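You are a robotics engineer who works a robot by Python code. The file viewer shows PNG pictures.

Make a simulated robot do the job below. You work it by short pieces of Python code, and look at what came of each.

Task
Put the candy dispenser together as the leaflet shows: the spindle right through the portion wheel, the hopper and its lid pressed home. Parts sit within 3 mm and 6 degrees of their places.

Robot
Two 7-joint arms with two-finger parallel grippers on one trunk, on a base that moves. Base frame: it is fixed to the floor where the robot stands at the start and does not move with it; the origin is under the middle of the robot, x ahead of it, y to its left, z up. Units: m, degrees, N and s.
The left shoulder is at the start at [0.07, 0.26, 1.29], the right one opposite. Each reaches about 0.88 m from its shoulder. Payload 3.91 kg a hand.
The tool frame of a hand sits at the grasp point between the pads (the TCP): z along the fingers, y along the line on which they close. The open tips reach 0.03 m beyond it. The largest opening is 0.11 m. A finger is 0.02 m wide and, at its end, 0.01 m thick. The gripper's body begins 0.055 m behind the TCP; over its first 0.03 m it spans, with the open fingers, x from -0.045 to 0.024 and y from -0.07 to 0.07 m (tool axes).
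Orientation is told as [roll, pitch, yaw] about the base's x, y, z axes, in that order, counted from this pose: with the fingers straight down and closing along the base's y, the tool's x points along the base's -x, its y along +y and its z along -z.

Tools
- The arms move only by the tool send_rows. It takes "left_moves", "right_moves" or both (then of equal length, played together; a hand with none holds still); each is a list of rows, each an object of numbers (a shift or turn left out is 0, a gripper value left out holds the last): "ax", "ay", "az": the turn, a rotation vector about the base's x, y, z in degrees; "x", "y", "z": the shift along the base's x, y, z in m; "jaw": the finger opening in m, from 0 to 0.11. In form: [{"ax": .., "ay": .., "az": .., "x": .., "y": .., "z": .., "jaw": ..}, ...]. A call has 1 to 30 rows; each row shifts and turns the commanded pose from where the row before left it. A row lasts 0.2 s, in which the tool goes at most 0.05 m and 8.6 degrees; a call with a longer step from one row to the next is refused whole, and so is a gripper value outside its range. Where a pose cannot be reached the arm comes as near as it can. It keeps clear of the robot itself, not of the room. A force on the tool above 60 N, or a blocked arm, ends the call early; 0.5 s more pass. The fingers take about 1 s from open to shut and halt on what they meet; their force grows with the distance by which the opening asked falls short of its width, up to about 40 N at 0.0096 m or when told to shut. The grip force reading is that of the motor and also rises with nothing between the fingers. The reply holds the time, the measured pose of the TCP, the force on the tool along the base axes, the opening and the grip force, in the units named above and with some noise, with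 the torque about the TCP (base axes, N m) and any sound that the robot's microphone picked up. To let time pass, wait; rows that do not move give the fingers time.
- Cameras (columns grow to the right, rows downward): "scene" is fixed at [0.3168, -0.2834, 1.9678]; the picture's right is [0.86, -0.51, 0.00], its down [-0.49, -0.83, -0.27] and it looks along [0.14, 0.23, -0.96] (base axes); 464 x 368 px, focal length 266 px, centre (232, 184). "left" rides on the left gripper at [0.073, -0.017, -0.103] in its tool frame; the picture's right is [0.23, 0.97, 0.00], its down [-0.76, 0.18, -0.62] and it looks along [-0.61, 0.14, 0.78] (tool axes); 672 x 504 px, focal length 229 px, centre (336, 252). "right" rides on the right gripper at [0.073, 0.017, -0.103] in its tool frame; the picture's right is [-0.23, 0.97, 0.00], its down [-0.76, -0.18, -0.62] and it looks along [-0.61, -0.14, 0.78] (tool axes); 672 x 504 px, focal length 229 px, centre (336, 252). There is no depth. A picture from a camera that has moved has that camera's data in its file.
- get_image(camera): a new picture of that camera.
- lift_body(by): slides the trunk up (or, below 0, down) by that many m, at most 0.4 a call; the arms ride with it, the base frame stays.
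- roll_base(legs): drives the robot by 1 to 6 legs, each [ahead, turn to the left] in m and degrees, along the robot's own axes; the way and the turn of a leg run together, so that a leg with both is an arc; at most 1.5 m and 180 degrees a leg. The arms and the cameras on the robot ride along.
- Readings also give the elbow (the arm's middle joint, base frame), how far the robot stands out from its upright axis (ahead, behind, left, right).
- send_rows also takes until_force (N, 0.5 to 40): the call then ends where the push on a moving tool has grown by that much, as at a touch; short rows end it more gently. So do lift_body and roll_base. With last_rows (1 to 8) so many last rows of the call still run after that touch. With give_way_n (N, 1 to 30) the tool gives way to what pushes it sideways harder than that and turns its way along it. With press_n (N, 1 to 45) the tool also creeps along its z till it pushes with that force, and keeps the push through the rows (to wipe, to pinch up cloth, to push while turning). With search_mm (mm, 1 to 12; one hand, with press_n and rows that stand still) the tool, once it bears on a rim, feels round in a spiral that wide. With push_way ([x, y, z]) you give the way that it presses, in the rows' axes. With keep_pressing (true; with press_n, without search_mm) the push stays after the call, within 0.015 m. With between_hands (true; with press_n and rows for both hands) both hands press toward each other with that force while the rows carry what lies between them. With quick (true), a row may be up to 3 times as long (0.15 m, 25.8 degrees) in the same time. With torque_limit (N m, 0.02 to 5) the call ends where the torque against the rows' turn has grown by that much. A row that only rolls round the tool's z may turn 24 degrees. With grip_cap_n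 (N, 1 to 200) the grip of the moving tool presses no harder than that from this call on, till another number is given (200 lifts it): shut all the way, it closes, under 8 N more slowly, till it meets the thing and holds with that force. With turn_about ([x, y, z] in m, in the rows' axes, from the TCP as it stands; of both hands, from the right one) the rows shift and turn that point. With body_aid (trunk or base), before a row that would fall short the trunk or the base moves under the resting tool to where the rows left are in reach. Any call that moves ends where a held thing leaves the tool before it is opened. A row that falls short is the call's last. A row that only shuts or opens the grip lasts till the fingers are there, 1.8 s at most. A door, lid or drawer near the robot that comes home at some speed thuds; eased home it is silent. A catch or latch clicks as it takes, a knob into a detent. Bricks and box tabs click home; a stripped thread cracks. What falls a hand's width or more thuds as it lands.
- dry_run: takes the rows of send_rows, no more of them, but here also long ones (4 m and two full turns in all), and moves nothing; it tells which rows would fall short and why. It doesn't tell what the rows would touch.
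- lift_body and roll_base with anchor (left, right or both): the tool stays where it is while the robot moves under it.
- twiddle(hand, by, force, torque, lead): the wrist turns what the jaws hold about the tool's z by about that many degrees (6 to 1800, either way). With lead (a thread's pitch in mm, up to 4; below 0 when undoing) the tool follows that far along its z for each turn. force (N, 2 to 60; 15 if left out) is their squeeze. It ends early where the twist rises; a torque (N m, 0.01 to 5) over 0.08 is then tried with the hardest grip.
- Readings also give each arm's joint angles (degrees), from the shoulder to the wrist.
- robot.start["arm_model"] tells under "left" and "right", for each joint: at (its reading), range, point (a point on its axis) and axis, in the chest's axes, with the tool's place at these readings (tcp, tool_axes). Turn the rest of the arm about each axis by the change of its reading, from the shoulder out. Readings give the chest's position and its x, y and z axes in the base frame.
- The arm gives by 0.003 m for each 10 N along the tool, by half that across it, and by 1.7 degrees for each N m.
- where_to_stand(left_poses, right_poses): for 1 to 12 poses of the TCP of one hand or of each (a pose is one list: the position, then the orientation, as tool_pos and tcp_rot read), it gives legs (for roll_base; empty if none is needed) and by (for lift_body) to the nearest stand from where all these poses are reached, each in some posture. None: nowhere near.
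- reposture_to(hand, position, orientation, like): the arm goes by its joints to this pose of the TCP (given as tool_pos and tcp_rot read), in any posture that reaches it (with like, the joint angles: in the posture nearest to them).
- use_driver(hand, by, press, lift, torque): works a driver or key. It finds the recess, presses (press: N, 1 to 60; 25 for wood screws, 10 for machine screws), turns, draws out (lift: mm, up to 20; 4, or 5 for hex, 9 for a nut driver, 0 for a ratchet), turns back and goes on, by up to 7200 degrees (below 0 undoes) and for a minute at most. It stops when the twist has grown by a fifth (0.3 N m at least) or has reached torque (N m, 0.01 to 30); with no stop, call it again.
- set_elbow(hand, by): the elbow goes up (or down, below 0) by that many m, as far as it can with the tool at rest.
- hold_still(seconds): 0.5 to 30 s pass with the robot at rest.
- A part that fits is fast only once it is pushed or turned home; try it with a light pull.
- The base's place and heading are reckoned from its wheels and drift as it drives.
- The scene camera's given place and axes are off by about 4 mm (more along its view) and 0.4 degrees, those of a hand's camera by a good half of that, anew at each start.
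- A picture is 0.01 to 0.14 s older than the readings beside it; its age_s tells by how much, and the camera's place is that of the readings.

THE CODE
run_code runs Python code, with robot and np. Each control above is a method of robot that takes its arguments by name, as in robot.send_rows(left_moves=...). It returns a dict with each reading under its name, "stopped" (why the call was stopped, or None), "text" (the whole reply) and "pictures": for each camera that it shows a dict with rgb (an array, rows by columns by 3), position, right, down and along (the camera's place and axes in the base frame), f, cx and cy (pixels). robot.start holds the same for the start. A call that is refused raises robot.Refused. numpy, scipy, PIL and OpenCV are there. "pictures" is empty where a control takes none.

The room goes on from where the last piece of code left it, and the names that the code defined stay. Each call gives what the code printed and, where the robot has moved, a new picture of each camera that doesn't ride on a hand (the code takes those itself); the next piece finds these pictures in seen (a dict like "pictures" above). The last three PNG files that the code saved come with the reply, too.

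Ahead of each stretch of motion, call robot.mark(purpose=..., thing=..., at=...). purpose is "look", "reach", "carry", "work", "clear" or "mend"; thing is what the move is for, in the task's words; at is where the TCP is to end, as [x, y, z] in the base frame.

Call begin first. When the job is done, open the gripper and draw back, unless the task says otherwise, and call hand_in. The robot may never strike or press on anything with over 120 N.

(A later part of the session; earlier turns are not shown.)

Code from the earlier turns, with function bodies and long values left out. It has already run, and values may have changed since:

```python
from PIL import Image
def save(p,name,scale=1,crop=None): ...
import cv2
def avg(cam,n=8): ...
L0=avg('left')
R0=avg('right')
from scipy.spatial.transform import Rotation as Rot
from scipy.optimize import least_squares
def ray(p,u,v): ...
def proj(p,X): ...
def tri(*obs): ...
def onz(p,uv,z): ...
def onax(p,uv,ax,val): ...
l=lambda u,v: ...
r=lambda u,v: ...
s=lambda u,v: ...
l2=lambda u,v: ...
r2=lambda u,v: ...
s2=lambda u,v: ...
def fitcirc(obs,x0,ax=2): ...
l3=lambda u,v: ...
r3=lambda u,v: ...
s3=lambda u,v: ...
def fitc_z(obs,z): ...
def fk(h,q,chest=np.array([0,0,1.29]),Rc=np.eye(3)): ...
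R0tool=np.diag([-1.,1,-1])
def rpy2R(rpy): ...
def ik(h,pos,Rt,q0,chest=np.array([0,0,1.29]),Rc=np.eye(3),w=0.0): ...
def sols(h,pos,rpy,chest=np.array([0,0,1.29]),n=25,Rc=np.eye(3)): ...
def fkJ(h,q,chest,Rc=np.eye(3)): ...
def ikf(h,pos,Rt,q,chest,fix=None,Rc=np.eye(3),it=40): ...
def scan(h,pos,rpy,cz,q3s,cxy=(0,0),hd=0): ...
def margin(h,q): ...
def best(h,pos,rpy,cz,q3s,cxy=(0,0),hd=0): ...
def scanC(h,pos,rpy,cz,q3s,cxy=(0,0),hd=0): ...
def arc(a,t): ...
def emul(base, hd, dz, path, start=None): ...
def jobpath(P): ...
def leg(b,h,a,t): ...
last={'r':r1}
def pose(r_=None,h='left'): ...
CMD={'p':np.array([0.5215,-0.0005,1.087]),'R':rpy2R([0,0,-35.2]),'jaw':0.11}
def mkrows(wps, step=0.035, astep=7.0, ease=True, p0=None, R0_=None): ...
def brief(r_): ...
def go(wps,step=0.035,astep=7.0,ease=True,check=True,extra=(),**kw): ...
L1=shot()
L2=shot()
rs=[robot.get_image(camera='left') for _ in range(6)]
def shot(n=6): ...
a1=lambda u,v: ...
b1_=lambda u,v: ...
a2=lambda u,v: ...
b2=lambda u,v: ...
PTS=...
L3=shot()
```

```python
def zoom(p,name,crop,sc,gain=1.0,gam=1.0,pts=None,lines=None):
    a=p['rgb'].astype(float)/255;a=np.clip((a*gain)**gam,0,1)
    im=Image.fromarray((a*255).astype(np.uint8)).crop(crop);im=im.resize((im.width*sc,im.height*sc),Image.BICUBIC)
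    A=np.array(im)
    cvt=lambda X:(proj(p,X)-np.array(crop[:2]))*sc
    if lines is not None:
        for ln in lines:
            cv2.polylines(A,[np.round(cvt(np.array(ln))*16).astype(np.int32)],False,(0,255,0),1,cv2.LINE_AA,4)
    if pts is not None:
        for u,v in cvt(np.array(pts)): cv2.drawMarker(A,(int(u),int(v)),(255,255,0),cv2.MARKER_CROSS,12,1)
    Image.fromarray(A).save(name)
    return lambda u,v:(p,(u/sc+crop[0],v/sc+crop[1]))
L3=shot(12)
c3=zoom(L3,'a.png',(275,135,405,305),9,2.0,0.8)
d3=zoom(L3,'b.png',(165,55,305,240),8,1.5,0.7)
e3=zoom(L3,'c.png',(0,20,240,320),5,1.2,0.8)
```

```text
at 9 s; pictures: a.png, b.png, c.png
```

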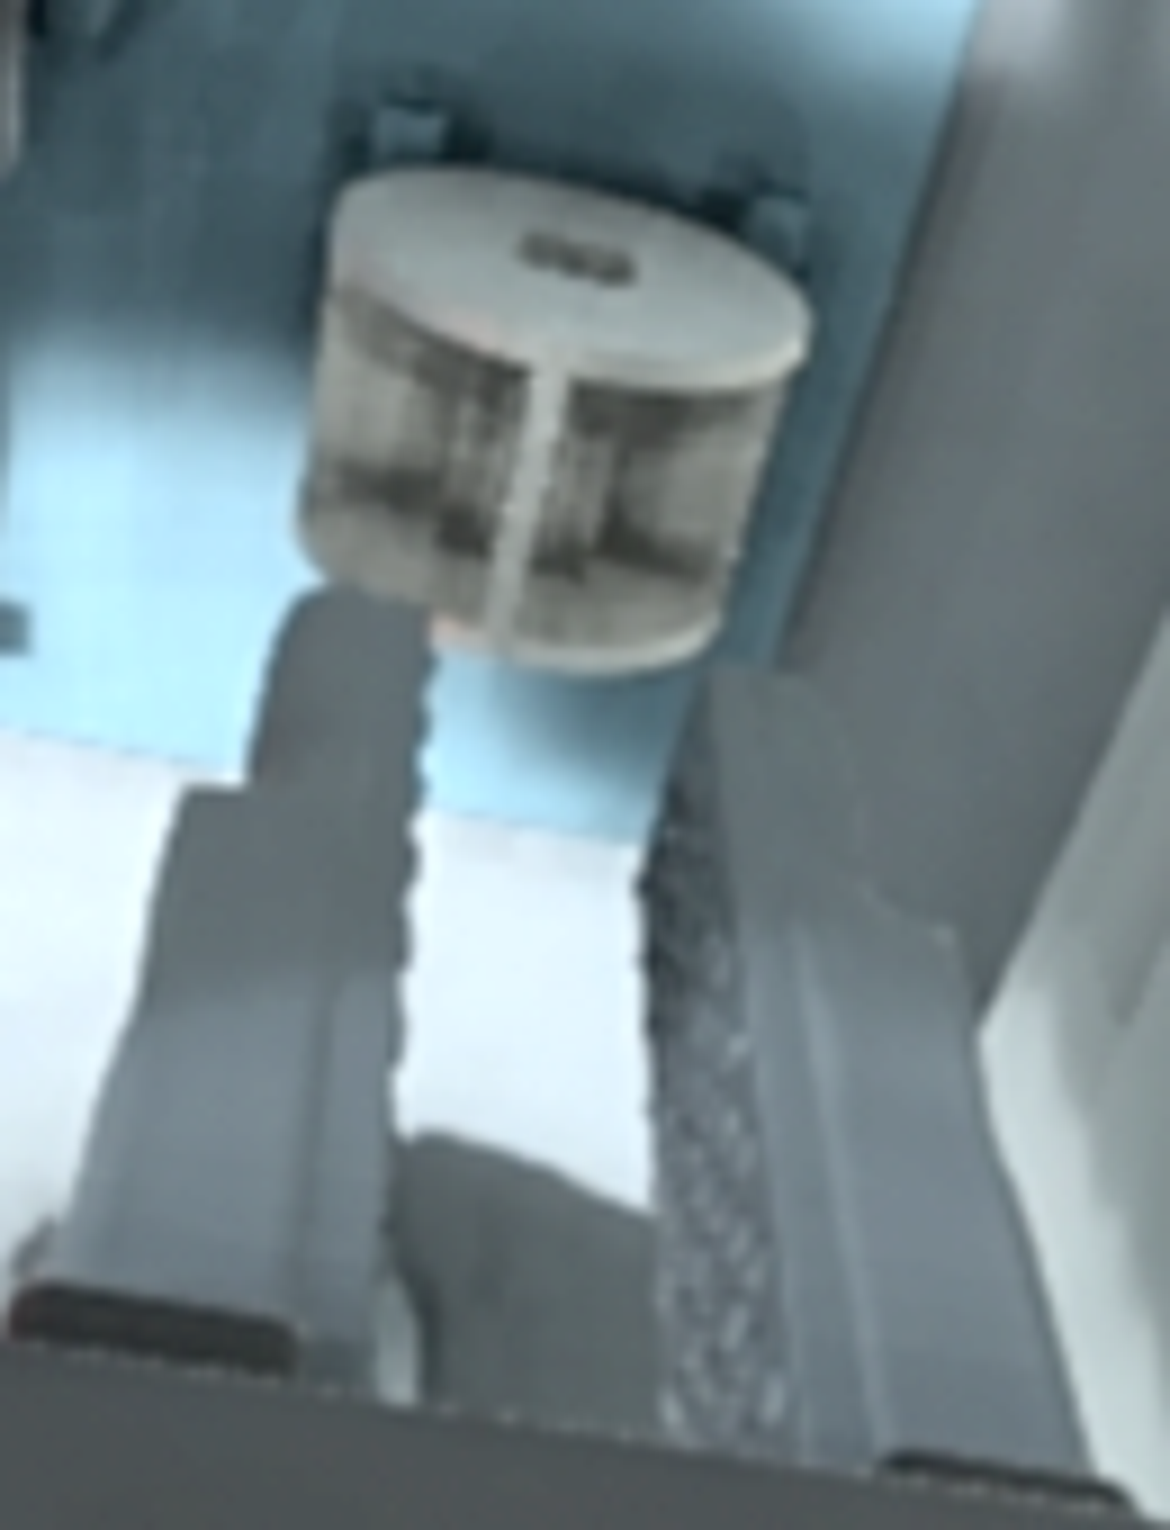

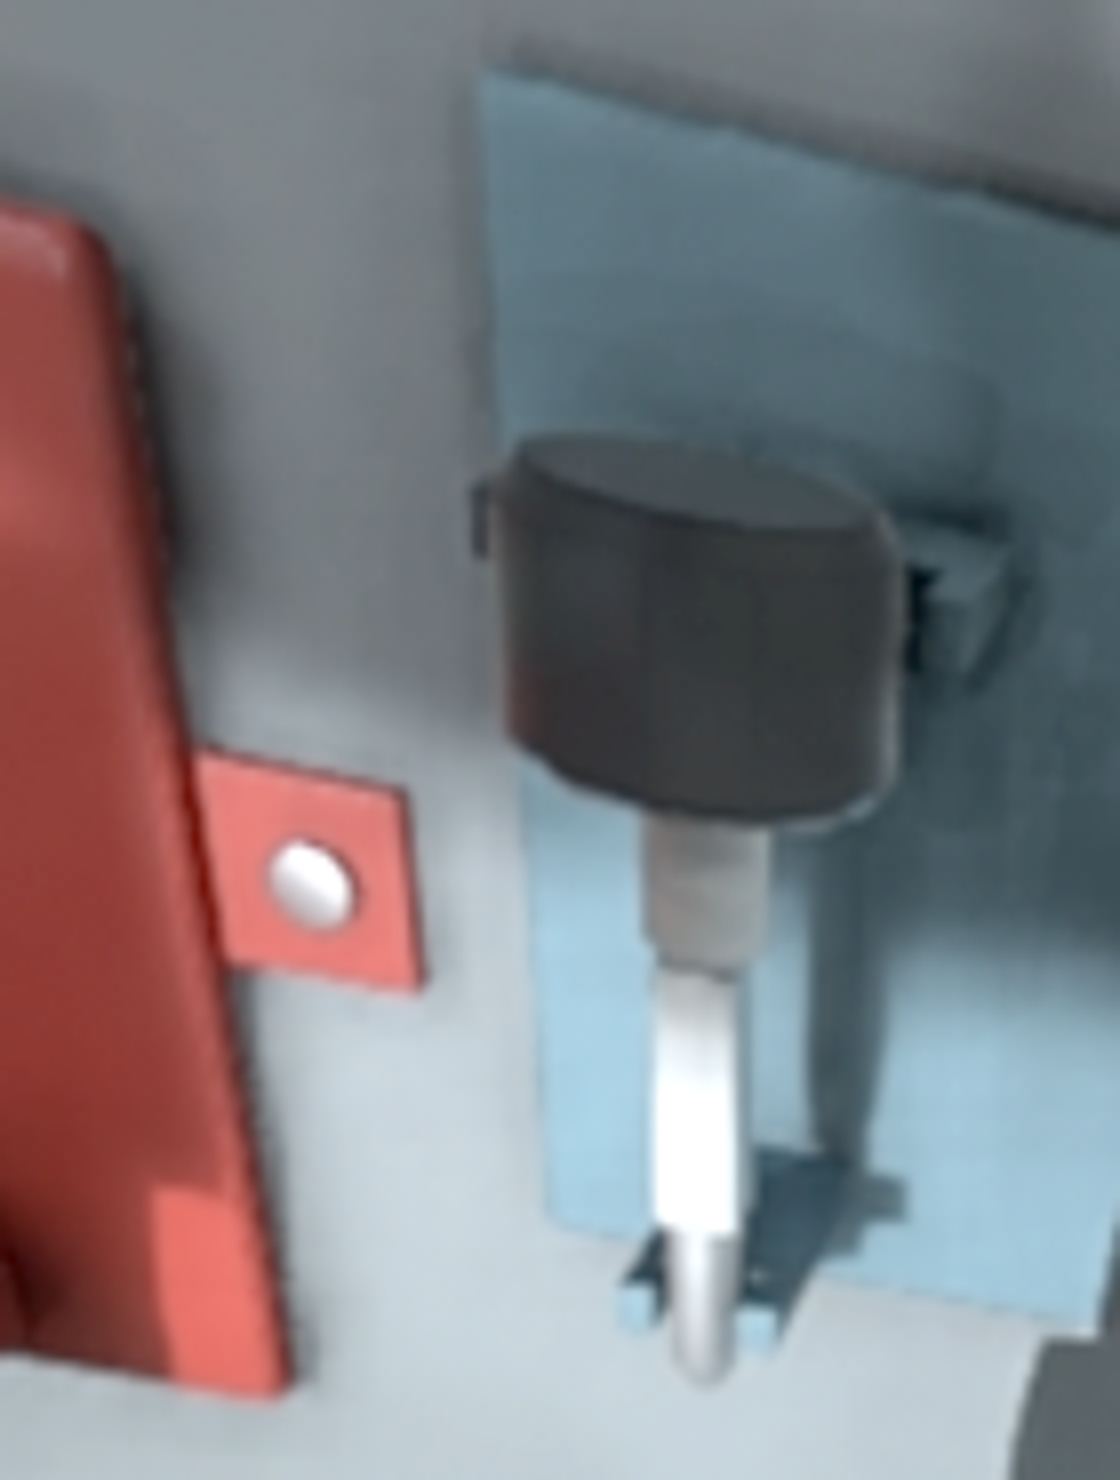

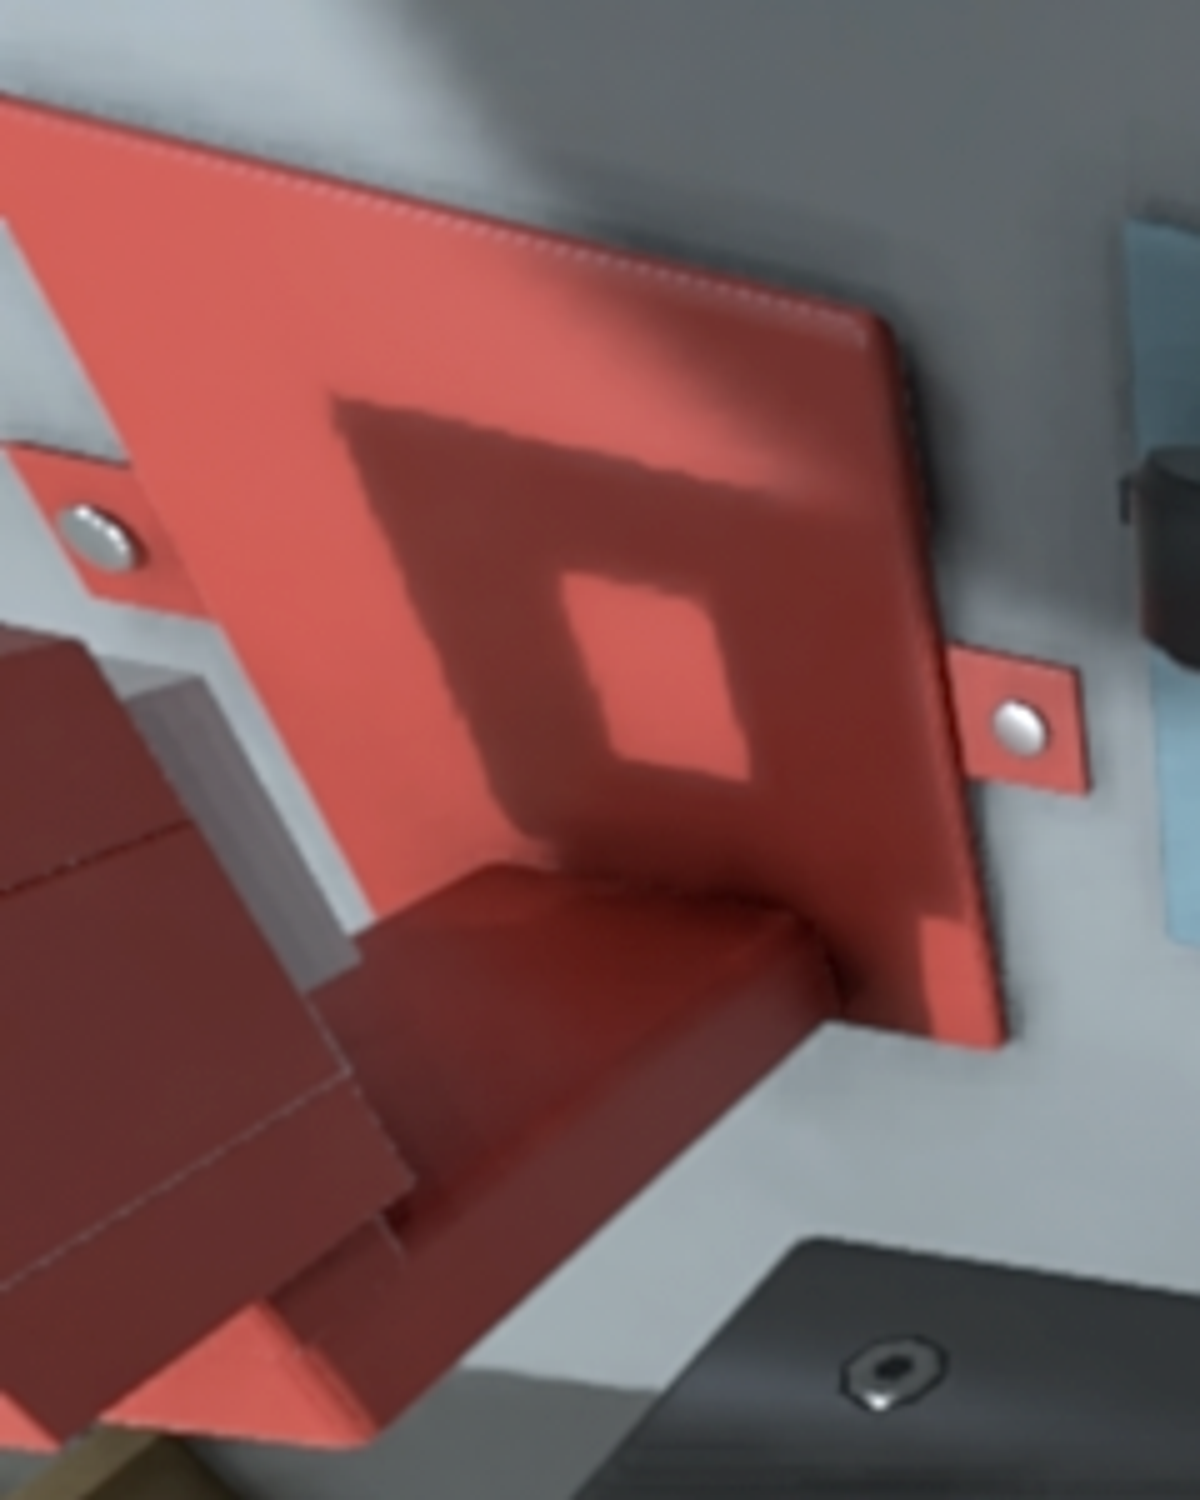

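```python
def montage(items,name):
    ims=[];fs=[];x=0
    for p,crop,sc,g,ga in items:
        f=zoom(p,'/tmp/t.png',crop,sc,g,ga);im=np.array(Image.open('/tmp/t.png'));ims.append(im)
        fs.append((lambda f,x:lambda u,v:f(u-x,v))(f,x));x+=im.shape[1]
    H=max(i.shape[0] for i in ims)
    Image.fromarray(np.hstack([np.pad(i,((0,H-i.shape[0]),(0,0),(0,0))) for i in ims])).save(name);return fs
f1a,f1b=montage([(L1,(195,175,265,275),10,2,0.7),(L1,(395,210,465,310),10,2,0.7)],'a.png')
f2a,f2b=montage([(L2,(235,180,305,280),10,2,0.7),(L2,(360,205,430,305),10,2,0.7)],'b.png')
```

```text
at 9 s; pictures: a.png, t.png, b.png
```

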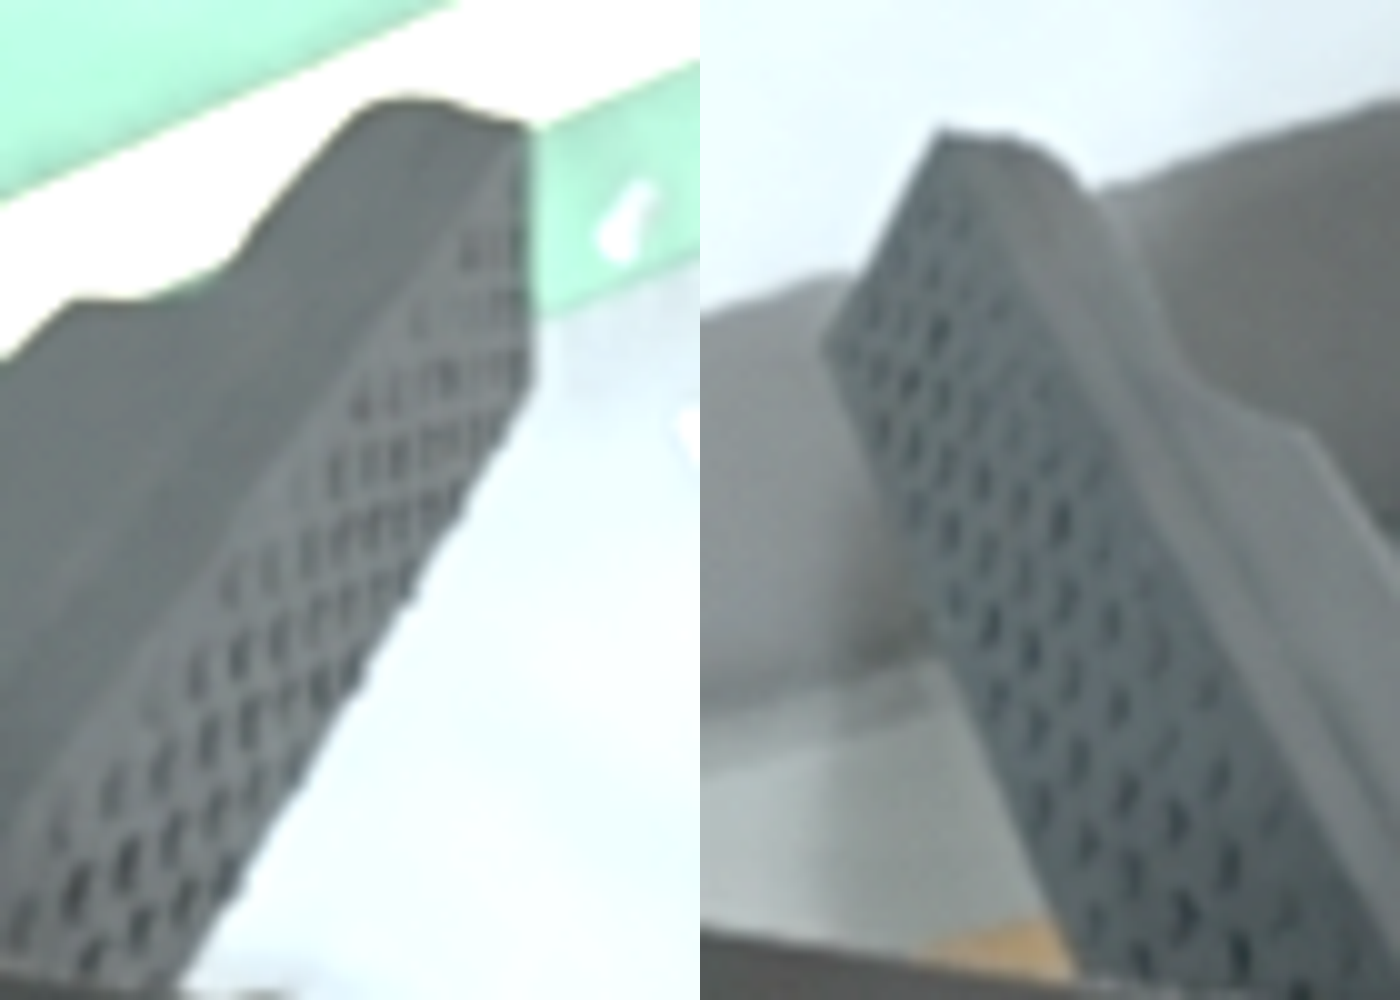

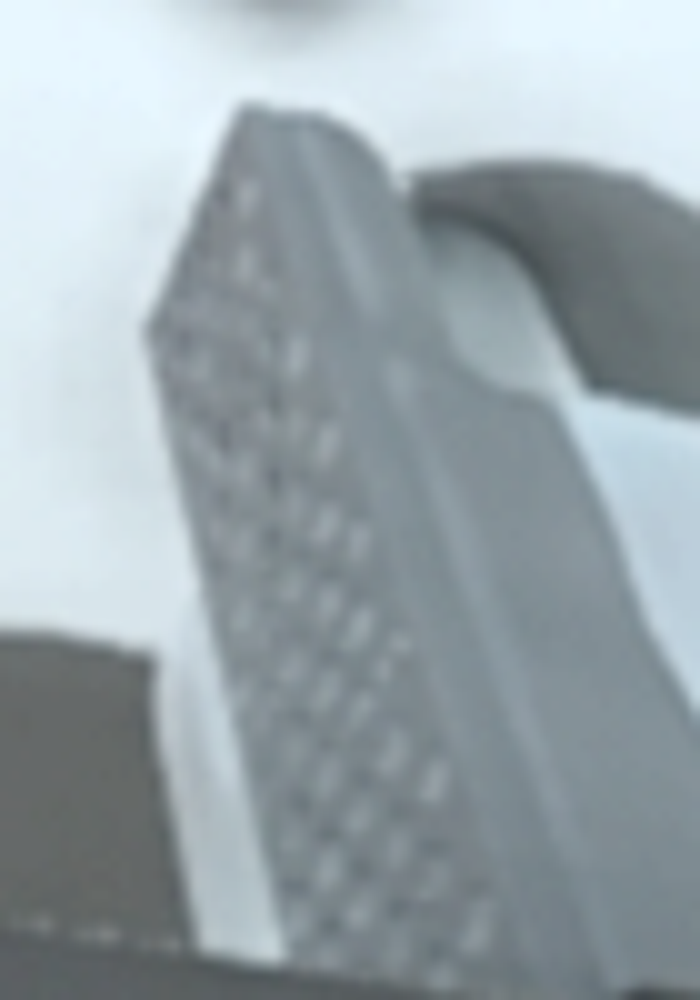

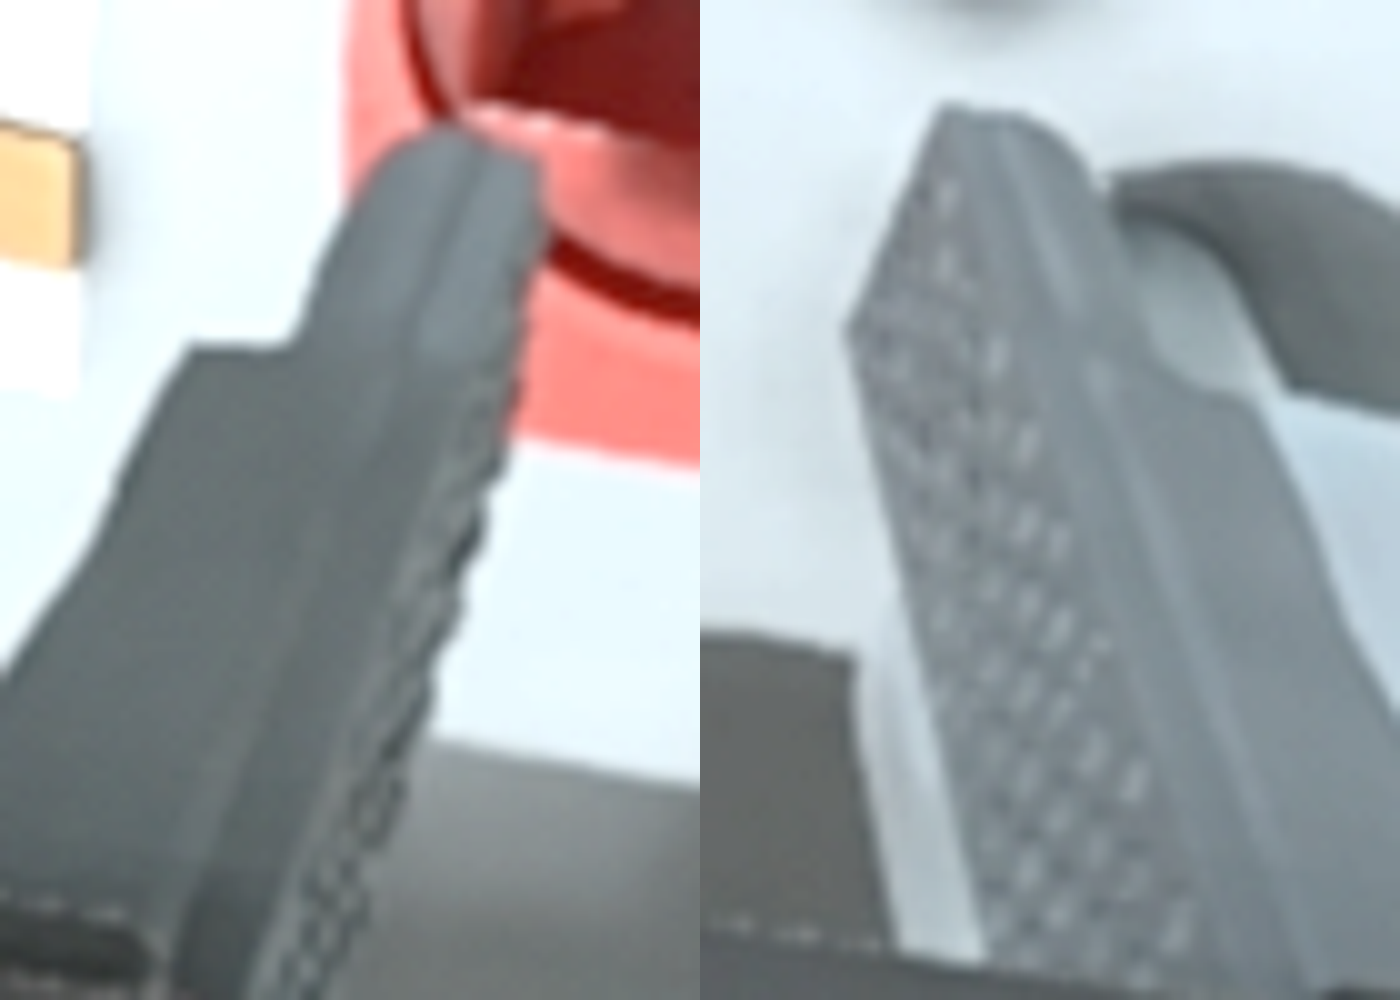

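```python
al=np.array([-0.607,0.1413,0.782]);al/=np.linalg.norm(al);ri=np.cross(al,[0,0,1.]);ri/=np.linalg.norm(ri)
if ri[1]<0: ri=-ri
dn=np.cross(al,ri);MR=np.stack([ri,dn,al],1);MP=np.array([0.073,-0.017,-0.103]);print(MR.T)
VIEWS={}
def camR(p): 
    U,_,Vt=np.linalg.svd(np.stack([p['right'],p['down'],p['along']],1));return U@Vt
def addview(name,p,stand,rd=None):
    Rt=camR(p)@MR.T;tp=p['position']-Rt@MP
    if rd is not None:
        print(name,'cam-derived',tp,Rot.from_matrix(Rt@R0tool.T).as_euler('xyz',degrees=True),'read',rd)
        Rt=Rot.from_matrix([Rt,rpy2R(rd[1])]).mean().as_matrix();tp=(tp+np.array(rd[0]))/2
    p['name']=name;VIEWS[name]=dict(p=p,tp=tp,tR=Rt,stand=stand)
addview('L0',L0,0,([0.5361,0.3354,1.0874],[0.1,0,0.1]));addview('L1',L1,1,([0.5214,0,1.0868],[0,0,-35.2]));addview('L2',L2,1,([0.5265,0.1402,1.052],[0,-0.2,-0.1]));addview('L3',L3,1,([0.5153,0.3093,0.9168],[0.1,0.1,0]))
nm=lambda q,n:(n,q[1])
OBS={}
def ob(k,**kw):
    for n,q in kw.items(): OBS.setdefault(k,{})[n]=q[1]
ob('plateFR',L0=l(408,83),L1=a1(148,465),L2=a2(257,80),R0=r(133,357))
ob('plateFL',L0=l(822,195),L1=a1(875,92),L2=a2(1095,295),R0=r(497,272),L3=e3(888,315))
ob('plateBL',L0=l(848,622),L3=e3(1005,1048))
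ob('screwR',L1=a1(177,850),L2=a2(145,530),L3=e3(98,537))
ob('screwL',L0=l(870,420),R0=r(497,425),L2=a2(1056,745),L3=d3(311,885))
ob('tabL1',L0=l(903,388),L2=a2(1135,680),L3=d3(402,793),R0=r(530,386))
ob('topFR',L0=l3(55,90),R0=r(415,603),L1=a1(527,672),L2=a2(205,550))
ob('topFL',L0=l3(1055,342),R0=r(713,548),L1=a1(1210,370),L2=a2(963,725))
ob('topBL',L0=l3(1265,1165),L1=a1(1200,995),L2=a2(800,1330),L3=e3(62,1448))
ob('botFR',L1=a1(450,632),L2=a2(285,470))
ob('botFL',L0=l3(1330,337),R0=r(603,483),L1=a1(1030,365),L3=e3(83,641))
ob('botBL',L0=l3(1487,1075),L3=e3(415,1182))
ob('hole',L0=l3(680,226),R0=r(537,555),L1=a1(815,520),L2=a2(597,611))
ob('rearhole',L0=l3(900,875),R0=r(492,699),L1=a1(855,952),L2=a2(524,1085))
ob('pFR',L0=l3(340,415),L2=a2(308,782))
ob('pBR',L0=l3(512,840),L1=a1(695,1048),L2=a2(283,1088))
ob('pFL',L1=a1(1100,603),L2=a2(765,877),R0=(R0,(897/12+475,450/12+185)))
ob('pBL',L1=a1(1097,892),L2=a2(725,1160),R0=(R0,(800/12+475,683/12+185)))
ob('trayFR',L0=l2(105,100),L2=b2(390,72),L3=d3(480,72),R0=r2(130,68))
ob('trayFL',L0=l2(1110,385),L2=b2(1297,320),L3=(L3,(783/2,217/2)),R0=r(1095,66))
ob('trayBR',L0=l2(103,1135),L2=b2(100,968),L3=d3(548,1222))
ob('trayBL',L0=l2(920,1315),L1=b1_(1172,652),L2=b2(840,1120))
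ob('wheelF',L0=l2(772,738),R0=r2(950,275),L2=b2(962,657),L3=c3(577,258))
ob('vaneF',L0=l2(762,785),R0=r2(1072,352),L2=b2(1000,712),L3=c3(550,372))
ob('vaneB',L0=l2(730,1000),R0=r2(985,525),L1=b1_(1260,280),L2=b2(903,915),L3=c3(500,632))
ob('knobF',L0=l2(270,395),R0=r2(555,250),L3=d3(695,483))
ob('sqB',L0=l2(245,1040),L1=b1_(547,778),L3=d3(695,1232))
ob('sqF',L0=l2(252,797),L1=b1_(567,495),L3=d3(697,972),R0=r2(435,572))
ob('tip',L0=l2(243,1195),L1=b1_(503,968),L2=b2(332,1055),L3=d3(703,1362),R0=r2(305,872))
FING=[(0.11,-1,1,f1a(533,125)),(0.11,-1,-1,f1a(533,385)),(0.11,1,1,f1b(940,126)),(0.11,1,-1,f1b(822,345)),(0.06,-1,1,f2a(537,160)),(0.06,1,1,f2b(943,100)),(0.06,1,-1,f2b(845,330)),(0.018,-1,1,c3(432,608)),(0.018,1,1,c3(712,665)),(0.018,1,-1,c3(640,880))]
def mkcam(pos,Rm): return dict(position=pos,right=Rm[:,0],down=Rm[:,1],along=Rm[:,2],f=229.3,cx=336.,cy=252.)
rv=lambda v:Rot.from_rotvec(v).as_matrix()
CAL={}
def BA(verbose=True,usef=True):
    vn=list(VIEWS);pn=[k for k in OBS if len(OBS[k])>1];stands=sorted({v['stand'] for v in VIEWS.values()})
    def unpack(x):
        mp=MP+x[:3];mr=MR@rv(x[3:6]);fg=x[6:9];i=9;cams={};tools={};D={}
        for s_ in stands:
            D[s_]=(rv([0,0,x[i+2]]),np.array([x[i],x[i+1],0])) if s_!=REF else (np.eye(3),np.zeros(3));i+=3
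        for n in vn:
            v=VIEWS[n];Rd,td=D[v['stand']];tp=Rd@(v['tp']+x[i:i+3])+td;tR=Rd@rv(x[i+3:i+6])@v['tR'];i+=6
            cams[n]=mkcam(tp+tR@mp,tR@mr);tools[n]=(tp,tR)
        Rd,td=D[0];cams['R0']=mkcam(Rd@(R0['position']+x[i:i+3])+td,Rd@rv(x[i+3:i+6])@camR(R0));i+=6
        return mp,mr,fg,cams,tools,D,x[i:].reshape(-1,3)
    sig=np.r_[[0.0025]*3,[0.004]*3,[0.002,0.001,0.0003],[0.005,0.005,0.01]*len(stands),([0.0005]*3+[0.0017]*3)*len(vn),[0.0025]*3,[0.004]*3]
    def f(x):
        mp,mr,fg,cams,tools,D,X=unpack(x);out=[x[:len(sig)]/sig]
        for k,P in zip(pn,X):
            for n,uv in OBS[k].items(): out.append((proj(cams[n],P)[0]-uv)/0.4)
        if usef:
          c=mkcam(mp,mr)
          for w,sy,sx,q in FING: out.append((proj(c,[sx*(0.01+fg[0]),sy*(w/2+fg[2]),0.03+fg[1]])[0]-q[1])/0.4)
        return np.concatenate(out)
    gp=lambda n:R0 if n=='R0' else VIEWS[n]['p']
    x0=np.r_[np.zeros(len(sig)),np.concatenate([tri(*[(gp(n),uv) for n,uv in OBS[k].items()])[0] for k in pn])]
    res=least_squares(f,x0,loss='soft_l1',f_scale=2,x_scale=np.r_[sig,np.ones(3*len(pn))*0.001])
    mp,mr,fg,cams,tools,D,X=unpack(res.x)
    CAL.update(mp=mp,mr=mr,cams=cams,tools=tools,X=dict(zip(pn,X)),D=D,fg=fg)
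    for n in cams: cams[n]['rgb']=gp(n)['rgb']
    print('mount',res.x[:3],np.degrees(res.x[3:6]),'finger',fg,'rms',np.sqrt(np.mean(res.fun**2)))
    for s_ in D: print('drift',s_,D[s_][1],np.degrees(Rot.from_matrix(D[s_][0]).as_rotvec()[2]))
    if verbose:
        for n in vn: print(n,tools[n][0],Rot.from_matrix(tools[n][1]@R0tool.T).as_euler('xyz',degrees=True))
        for k,P in zip(pn,X): print(k,P,{n:round(float(np.linalg.norm(proj(cams[n],P)[0]-uv)),1) for n,uv in OBS[k].items()})
        print('fing',res.fun[-20:]*0.4)
REF=1
BA()
```

```text
[[ 0.2267  0.974  -0.    ]
 [-0.7617  0.1773 -0.6232]
 [-0.607   0.1413  0.782 ]]
L0 cam-derived [0.537  0.3347 1.09  ] [-0.0486  0.0681 -0.0173] read ([0.5361, 0.3354, 1.0874], [0.1, 0, 0.1])
L1 cam-derived [ 0.5221 -0.0011  1.0881] [ -0.0529   0.0244 -35.1265] read ([0.5214, 0, 1.0868], [0, 0, -35.2])
L2 cam-derived [0.5266 0.1401 1.0518] [ 0.0709 -0.1786 -0.0254] read ([0.5265, 0.1402, 1.052], [0, -0.2, -0.1])
L3 cam-derived [0.5149 0.3079 0.9166] [0.0165 0.1845 0.0844] read ([0.5153, 0.3093, 0.9168], [0.1, 0.1, 0])
mount [ 0.0026 -0.0007  0.0007] [-0.1719  0.2608  0.1319] finger [-0.0006  0.0003  0.0009] rms 0.816941784124621
drift 0 [0.0013 0.     0.    ] -0.24645121097248351
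drift 1 [0. 0. 0.] 0.0
L0 [0.5394 0.3327 1.0885] [ 0.0283 -0.0004 -0.1831]
L1 [ 0.5213 -0.0008  1.0876] [ -0.0169   0.0986 -35.1451]
L2 [0.5269 0.1404 1.0518] [-0.0152 -0.228  -0.0805]
L3 [0.5152 0.3086 0.9167] [0.1059 0.1013 0.0934]
plateFR [0.4778 0.0586 0.8037] {'L0': 0.2, 'L1': 0.5, 'L2': 0.2, 'R0': 0.2}
plateFL [0.4756 0.1772 0.8032] {'L0': 0.4, 'L1': 0.4, 'L2': 0.3, 'R0': 0.6, 'L3': 0.7}
plateBL [0.6069 0.1799 0.8072] {'L0': 0.2, 'L3': 0.1}
screwR [0.5363 0.0462 0.8049] {'L1': 0.1, 'L2': 0.1, 'L3': 0.0}
screwL [0.5346 0.1902 0.8052] {'L0': 0.2, 'R0': 0.0, 'L2': 0.1, 'L3': 0.1}
tabL1 [0.5229 0.2002 0.8022] {'L0': 0.4, 'L2': 0.2, 'L3': 0.2, 'R0': 0.1}
topFR [0.5022 0.0821 0.9454] {'L0': 0.2, 'R0': 0.4, 'L1': 0.1, 'L2': 0.6}
topFL [0.5016 0.1537 0.9453] {'L0': 0.0, 'R0': 0.2, 'L1': 0.3, 'L2': 0.5}
topBL [0.5689 0.1544 0.9459] {'L0': 0.8, 'L1': 0.3, 'L2': 0.2, 'L3': 0.4}
botFR [0.5026 0.0824 0.9045] {'L1': 0.1, 'L2': 0.1}
botFL [0.5017 0.1536 0.9049] {'L0': 0.6, 'R0': 0.5, 'L1': 0.3, 'L3': 0.2}
botBL [0.569  0.1545 0.9044] {'L0': 0.6, 'L3': 0.3}
hole [0.5019 0.1179 0.9343] {'L0': 0.1, 'R0': 0.4, 'L1': 0.2, 'L2': 0.1}
rearhole [0.552  0.1186 0.9337] {'L0': 0.1, 'R0': 0.3, 'L1': 0.1, 'L2': 0.3}
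pFR [0.5206 0.0934 0.9452] {'L0': 0.1, 'L2': 0.1}
pBR [0.5523 0.0941 0.9459] {'L0': 0.3, 'L1': 1.0, 'L2': 0.5}
pFL [0.5171 0.1388 0.9523] {'L1': 1.0, 'L2': 0.8, 'R0': 1.9}
pBL [0.5499 0.1411 0.9478] {'L1': 0.3, 'L2': 0.6, 'R0': 0.3}
trayFR [0.4552 0.2131 0.803 ] {'L0': 0.8, 'L2': 0.3, 'L3': 0.3, 'R0': 0.2}
trayFL [0.4533 0.3412 0.8047] {'L0': 0.5, 'L2': 0.2, 'L3': 0.5, 'R0': 0.4}
trayBR [0.5731 0.215  0.8054] {'L0': 0.3, 'L2': 0.3, 'L3': 0.4}
trayBL [0.5724 0.3442 0.8021] {'L0': 0.1, 'L1': 0.5, 'L2': 0.6}
wheelF [0.4979 0.3078 0.8285] {'L0': 1.0, 'R0': 0.2, 'L2': 0.3, 'L3': 0.5}
vaneF [0.5013 0.3064 0.8481] {'L0': 0.2, 'R0': 0.5, 'L2': 1.1, 'L3': 0.1}
vaneB [0.5256 0.3073 0.8483] {'L0': 0.4, 'R0': 0.3, 'L1': 0.6, 'L2': 0.8, 'L3': 0.1}
knobF [0.4763 0.2427 0.842 ] {'L0': 0.8, 'R0': 0.3, 'L3': 0.3}
sqB [0.546  0.2437 0.844 ] {'L0': 0.1, 'L1': 0.5, 'L3': 0.3}
sqF [0.518  0.2432 0.8429] {'L0': 0.2, 'L1': 0.3, 'L3': 0.2, 'R0': 0.4}
tip [0.5663 0.2435 0.8395] {'L0': 0.8, 'L1': 0.3, 'L2': 0.1, 'L3': 0.4, 'R0': 0.8}
fing [-0.1997 -0.6079 -0.0437  0.1782  0.0802  0.1824  0.2846 -0.0372  1.0252 -0.3704 -0.2031  0.4391  0.1954  0.1235  0.0665  0.0727 -0.7379  0.101
 -0.1227 -0.2044]
at 9 s; pictures: none, as the robot has not moved
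```

```python
def circ(c,r_,ax=0,n=48,yaw=0):
    t=np.linspace(0,2*np.pi,n+1);P=np.zeros((n+1,3));i,j=[k for k in range(3) if k!=ax];P[:,i]=r_*np.cos(t);P[:,j]=r_*np.sin(t)
    return P@rv([0,0,np.radians(yaw)]).T+c
def wheel_lines(c,yaw=0.8,r_=0.022,hl=0.015,th=0.0025,roll=0,Rm=None):
    Rm=rv([0,0,np.radians(yaw)])@rv([np.radians(roll),0,0]) if Rm is None else Rm
    Ls=[circ([x,0,0],r_) for x in (-hl,-hl+th,hl-th,hl)]
    Ls.append(np.array([[-hl,a,b] for a,b in [(-.0045,-.0045),(.0045,-.0045),(.0045,.0045),(-.0045,.0045),(-.0045,-.0045)]]))
    Ls.append(np.array([[-hl+th,0,r_],[hl-th,0,r_]]))
    return [L_@Rm.T+c for L_ in Ls]
def montage(items,name):
    ims=[];fs=[];x=0
    for p,crop,sc,g,ga,ln in items:
        f=zoom(p,'/tmp/t.jpg',crop,sc,g,ga,lines=ln);im=ZA[0];ims.append(im)
        fs.append((lambda f,x:lambda u,v:f(u-x,v))(f,x));x+=im.shape[1]
    H=max(i.shape[0] for i in ims)
    Image.fromarray(np.hstack([np.pad(i,((0,H-i.shape[0]),(0,0),(0,0))) for i in ims])).save(name);return fs
ZA=[None]
def zoom(p,name,crop,sc,gain=1.0,gam=1.0,pts=None,lines=None):
    crop=tuple(int(c) for c in crop)
    a=p['rgb'].astype(float)/255;a=np.clip((a*gain)**gam,0,1)
    im=Image.fromarray((a*255).astype(np.uint8)).crop(crop);im=im.resize((im.width*sc,im.height*sc),Image.BICUBIC)
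    A=np.array(im)
    cvt=lambda X:(proj(p,X)-np.array(crop[:2]))*sc
    if lines is not None:
        for ln in lines:
            cv2.polylines(A,[np.round(cvt(np.array(ln))*16).astype(np.int32)],False,(0,255,0),1,cv2.LINE_AA,4)
    if pts is not None:
        for u,v in cvt(np.array(pts)): cv2.drawMarker(A,(int(u),int(v)),(255,255,0),cv2.MARKER_CROSS,12,1)
    Image.fromarray(A).save(name);ZA[0]=A
    return lambda u,v:(p,(u/sc+crop[0],v/sc+crop[1]))
def around(p,X,hw,hh=None):
    u,v=proj(p,X)[0];hh=hh or hw;return (int(u-hw),int(v-hh),int(u-hw)+2*hw,int(v-hh)+2*hh)
C=CAL['cams'];wc=np.array([0.5135,0.3072,0.827]);WL=wheel_lines(wc)
montage([(C['L3'],around(C['L3'],wc,35),11,2,0.8,WL),(C['L0'],around(C['L0'],wc,24),16,1,1,WL)],'a.png')
montage([(C['L1'],around(C['L1'],wc,35),11,1,0.8,WL),(C['R0'],around(C['R0'],wc,28),14,1,1,WL)],'b.png')
```

```text
at 9 s; pictures: a.png, b.png
```

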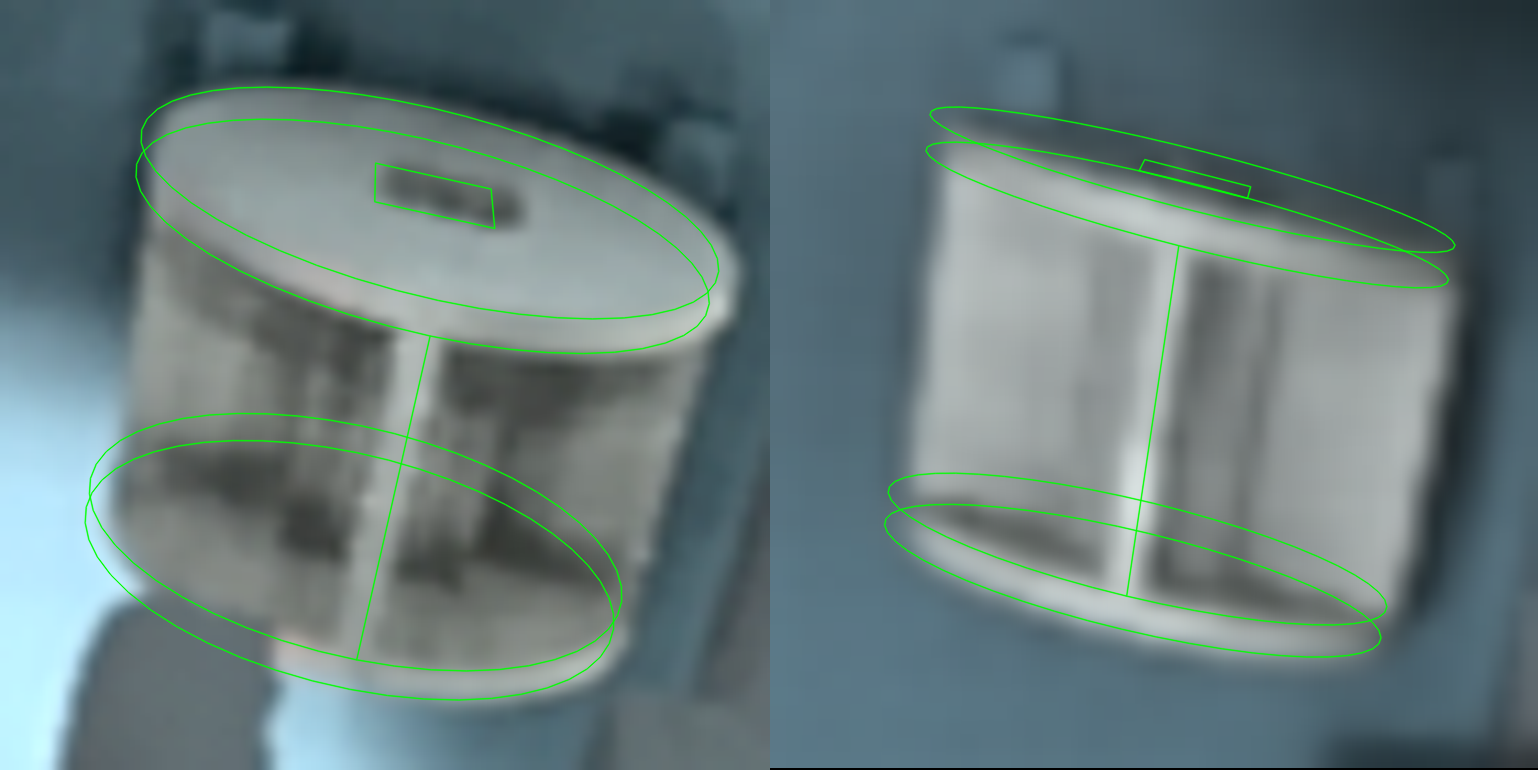

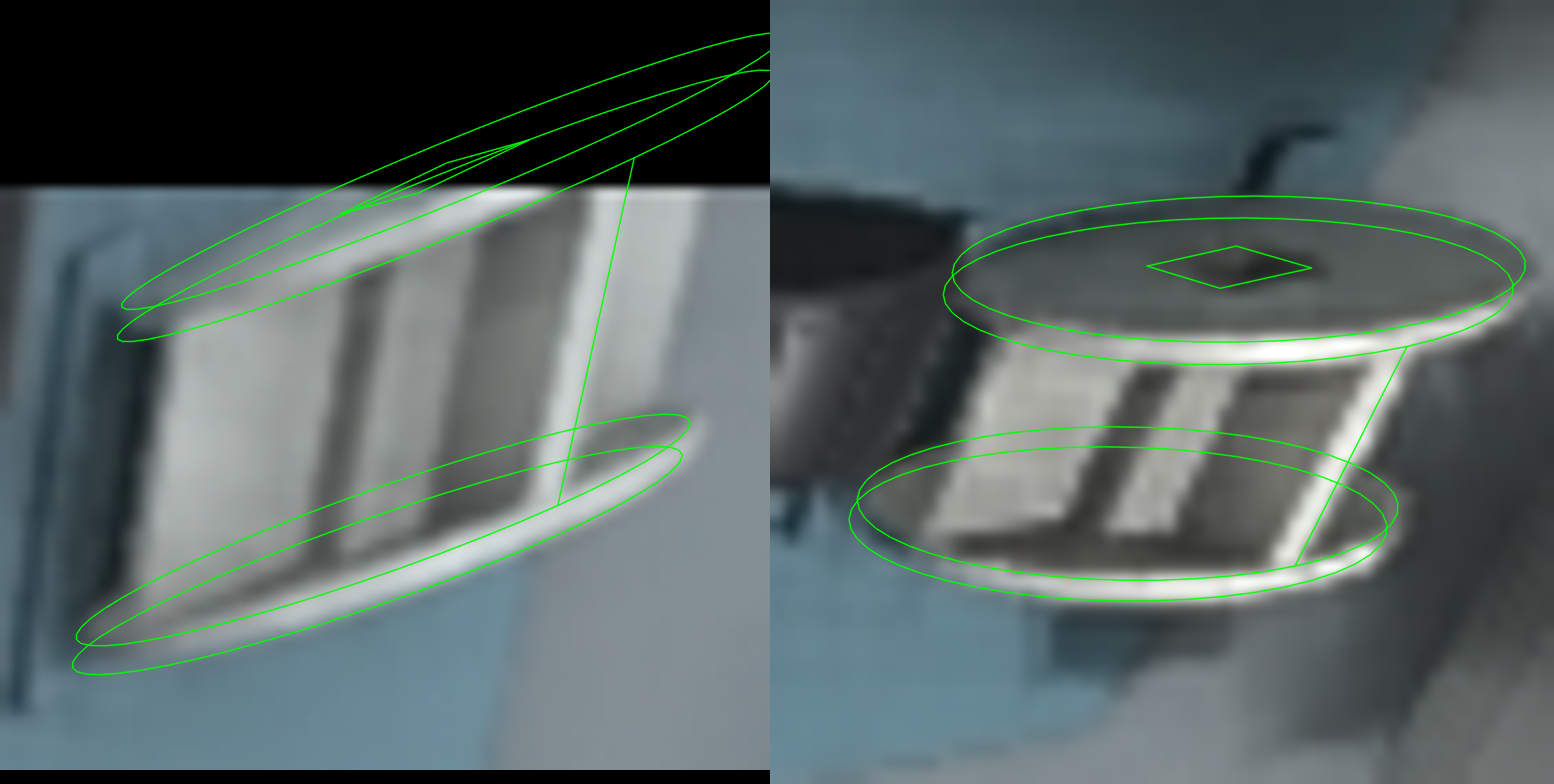

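```python
CMD['p']=CMD['p']+np.array([-0.0005,0.0005,0.0017])
robot.mark(purpose='reach',thing='portion wheel',at=[0.5136,0.308,0.867])
r_=go([((0.5136,0.308,0.895),(0,0,0.85),0.015),((0.5136,0.308,0.867),None,0.015)],step=0.012,until_force=4)
def calcam(p,rd=None):
    Rt=camR(p)@MR.T;tp=p['position']-Rt@MP
    if rd is not None:
        Rt=Rot.from_matrix([Rt,rpy2R(rd['left_tcp_rot'])]).mean().as_matrix();tp=(tp+np.array(rd['left_tool_pos']))/2
    c=mkcam(tp+Rt@CAL['mp'],Rt@CAL['mr']);c['rgb']=p['rgb'];c['tp']=tp;c['tR']=Rt;c['raw']=p
    print('tool',tp,Rot.from_matrix(Rt@R0tool.T).as_euler('xyz',degrees=True));return c
L4=calcam(shot(10),last['r']);wc=np.array([0.5136,0.3085,0.827])
montage([(L4,around(L4,wc+[0,0,0.015],55),7,2,0.8,None),(L4,around(L4,wc+[0,0,0.015],55),7,2,0.8,wheel_lines(wc,r_=0.0215,roll=6))],'a.png')
```

```text
stopped: None | t 11.9 pos [0.5141, 0.3081, 0.8658] rot [0.0, 0.1, 0.7] F [-0.5, 0.1, 0.5] T [-0.01, 0.0, -0.02] w 0.0148 gf 0.1
   q [67.8, 14.5, 119.8, 79.6, 62.9, -16.9, -149.9] elbow [0.4311, 0.1181, 1.2428] chest [-0.1114, 0.0349, 1.3903]
   >> left joints allow a turn about the tool's z of: [30.0, -340.0]
tool [0.5138 0.3086 0.8664] [-0.0143  0.1423  0.7367]
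at 12 s; pictures: scene, a.png
```

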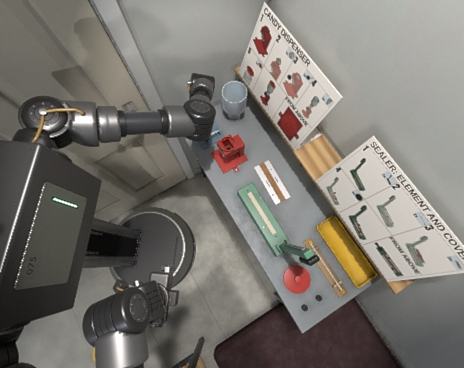

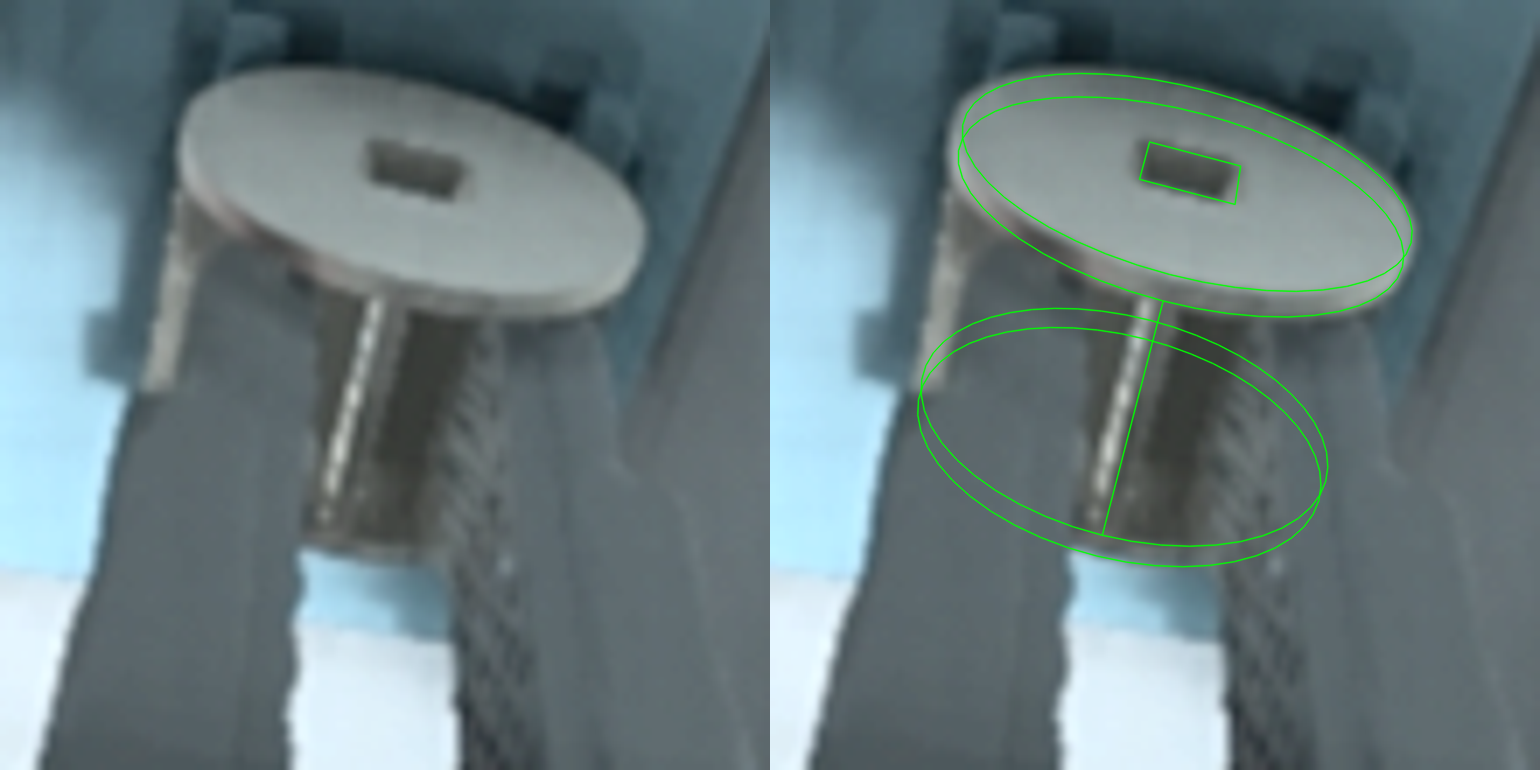

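```python
def grip(j,n=0,**kw):
    r_=robot.send_rows(left_moves=[dict(jaw=j)]+[{}]*n,**kw);last['r']=r_;CMD['jaw']=j;brief(r_);return r_
grip(0.0,grip_cap_n=20)
L5=calcam(shot(10),last['r'])
montage([(L5,around(L5,wc+[0,0,0.015],55),7,2,0.8,None),(L5,around(L5,wc+[0,0,0.015],55),7,2,0.8,wheel_lines(wc,r_=0.022,roll=0))],'a.png')
```

```text
stopped: None | t 13.3 pos [0.5134, 0.3096, 0.8661] rot [0.0, 0.2, 0.7] F [0.2, 0.0, 0.1] T [-0.01, -0.01, -0.03] w 0.0016 gf 21.2
   q [67.9, 14.5, 119.7, 79.6, 63.0, -16.8, -149.8] elbow [0.4323, 0.1117, 1.2407] chest [-0.1116, 0.0348, 1.3903]
   >> left joints allow a turn about the tool's z of: [30.0, -340.0]
tool [0.5136 0.3084 0.8664] [0.0197 0.1729 0.6963]
at 13 s; pictures: scene, a.png
```

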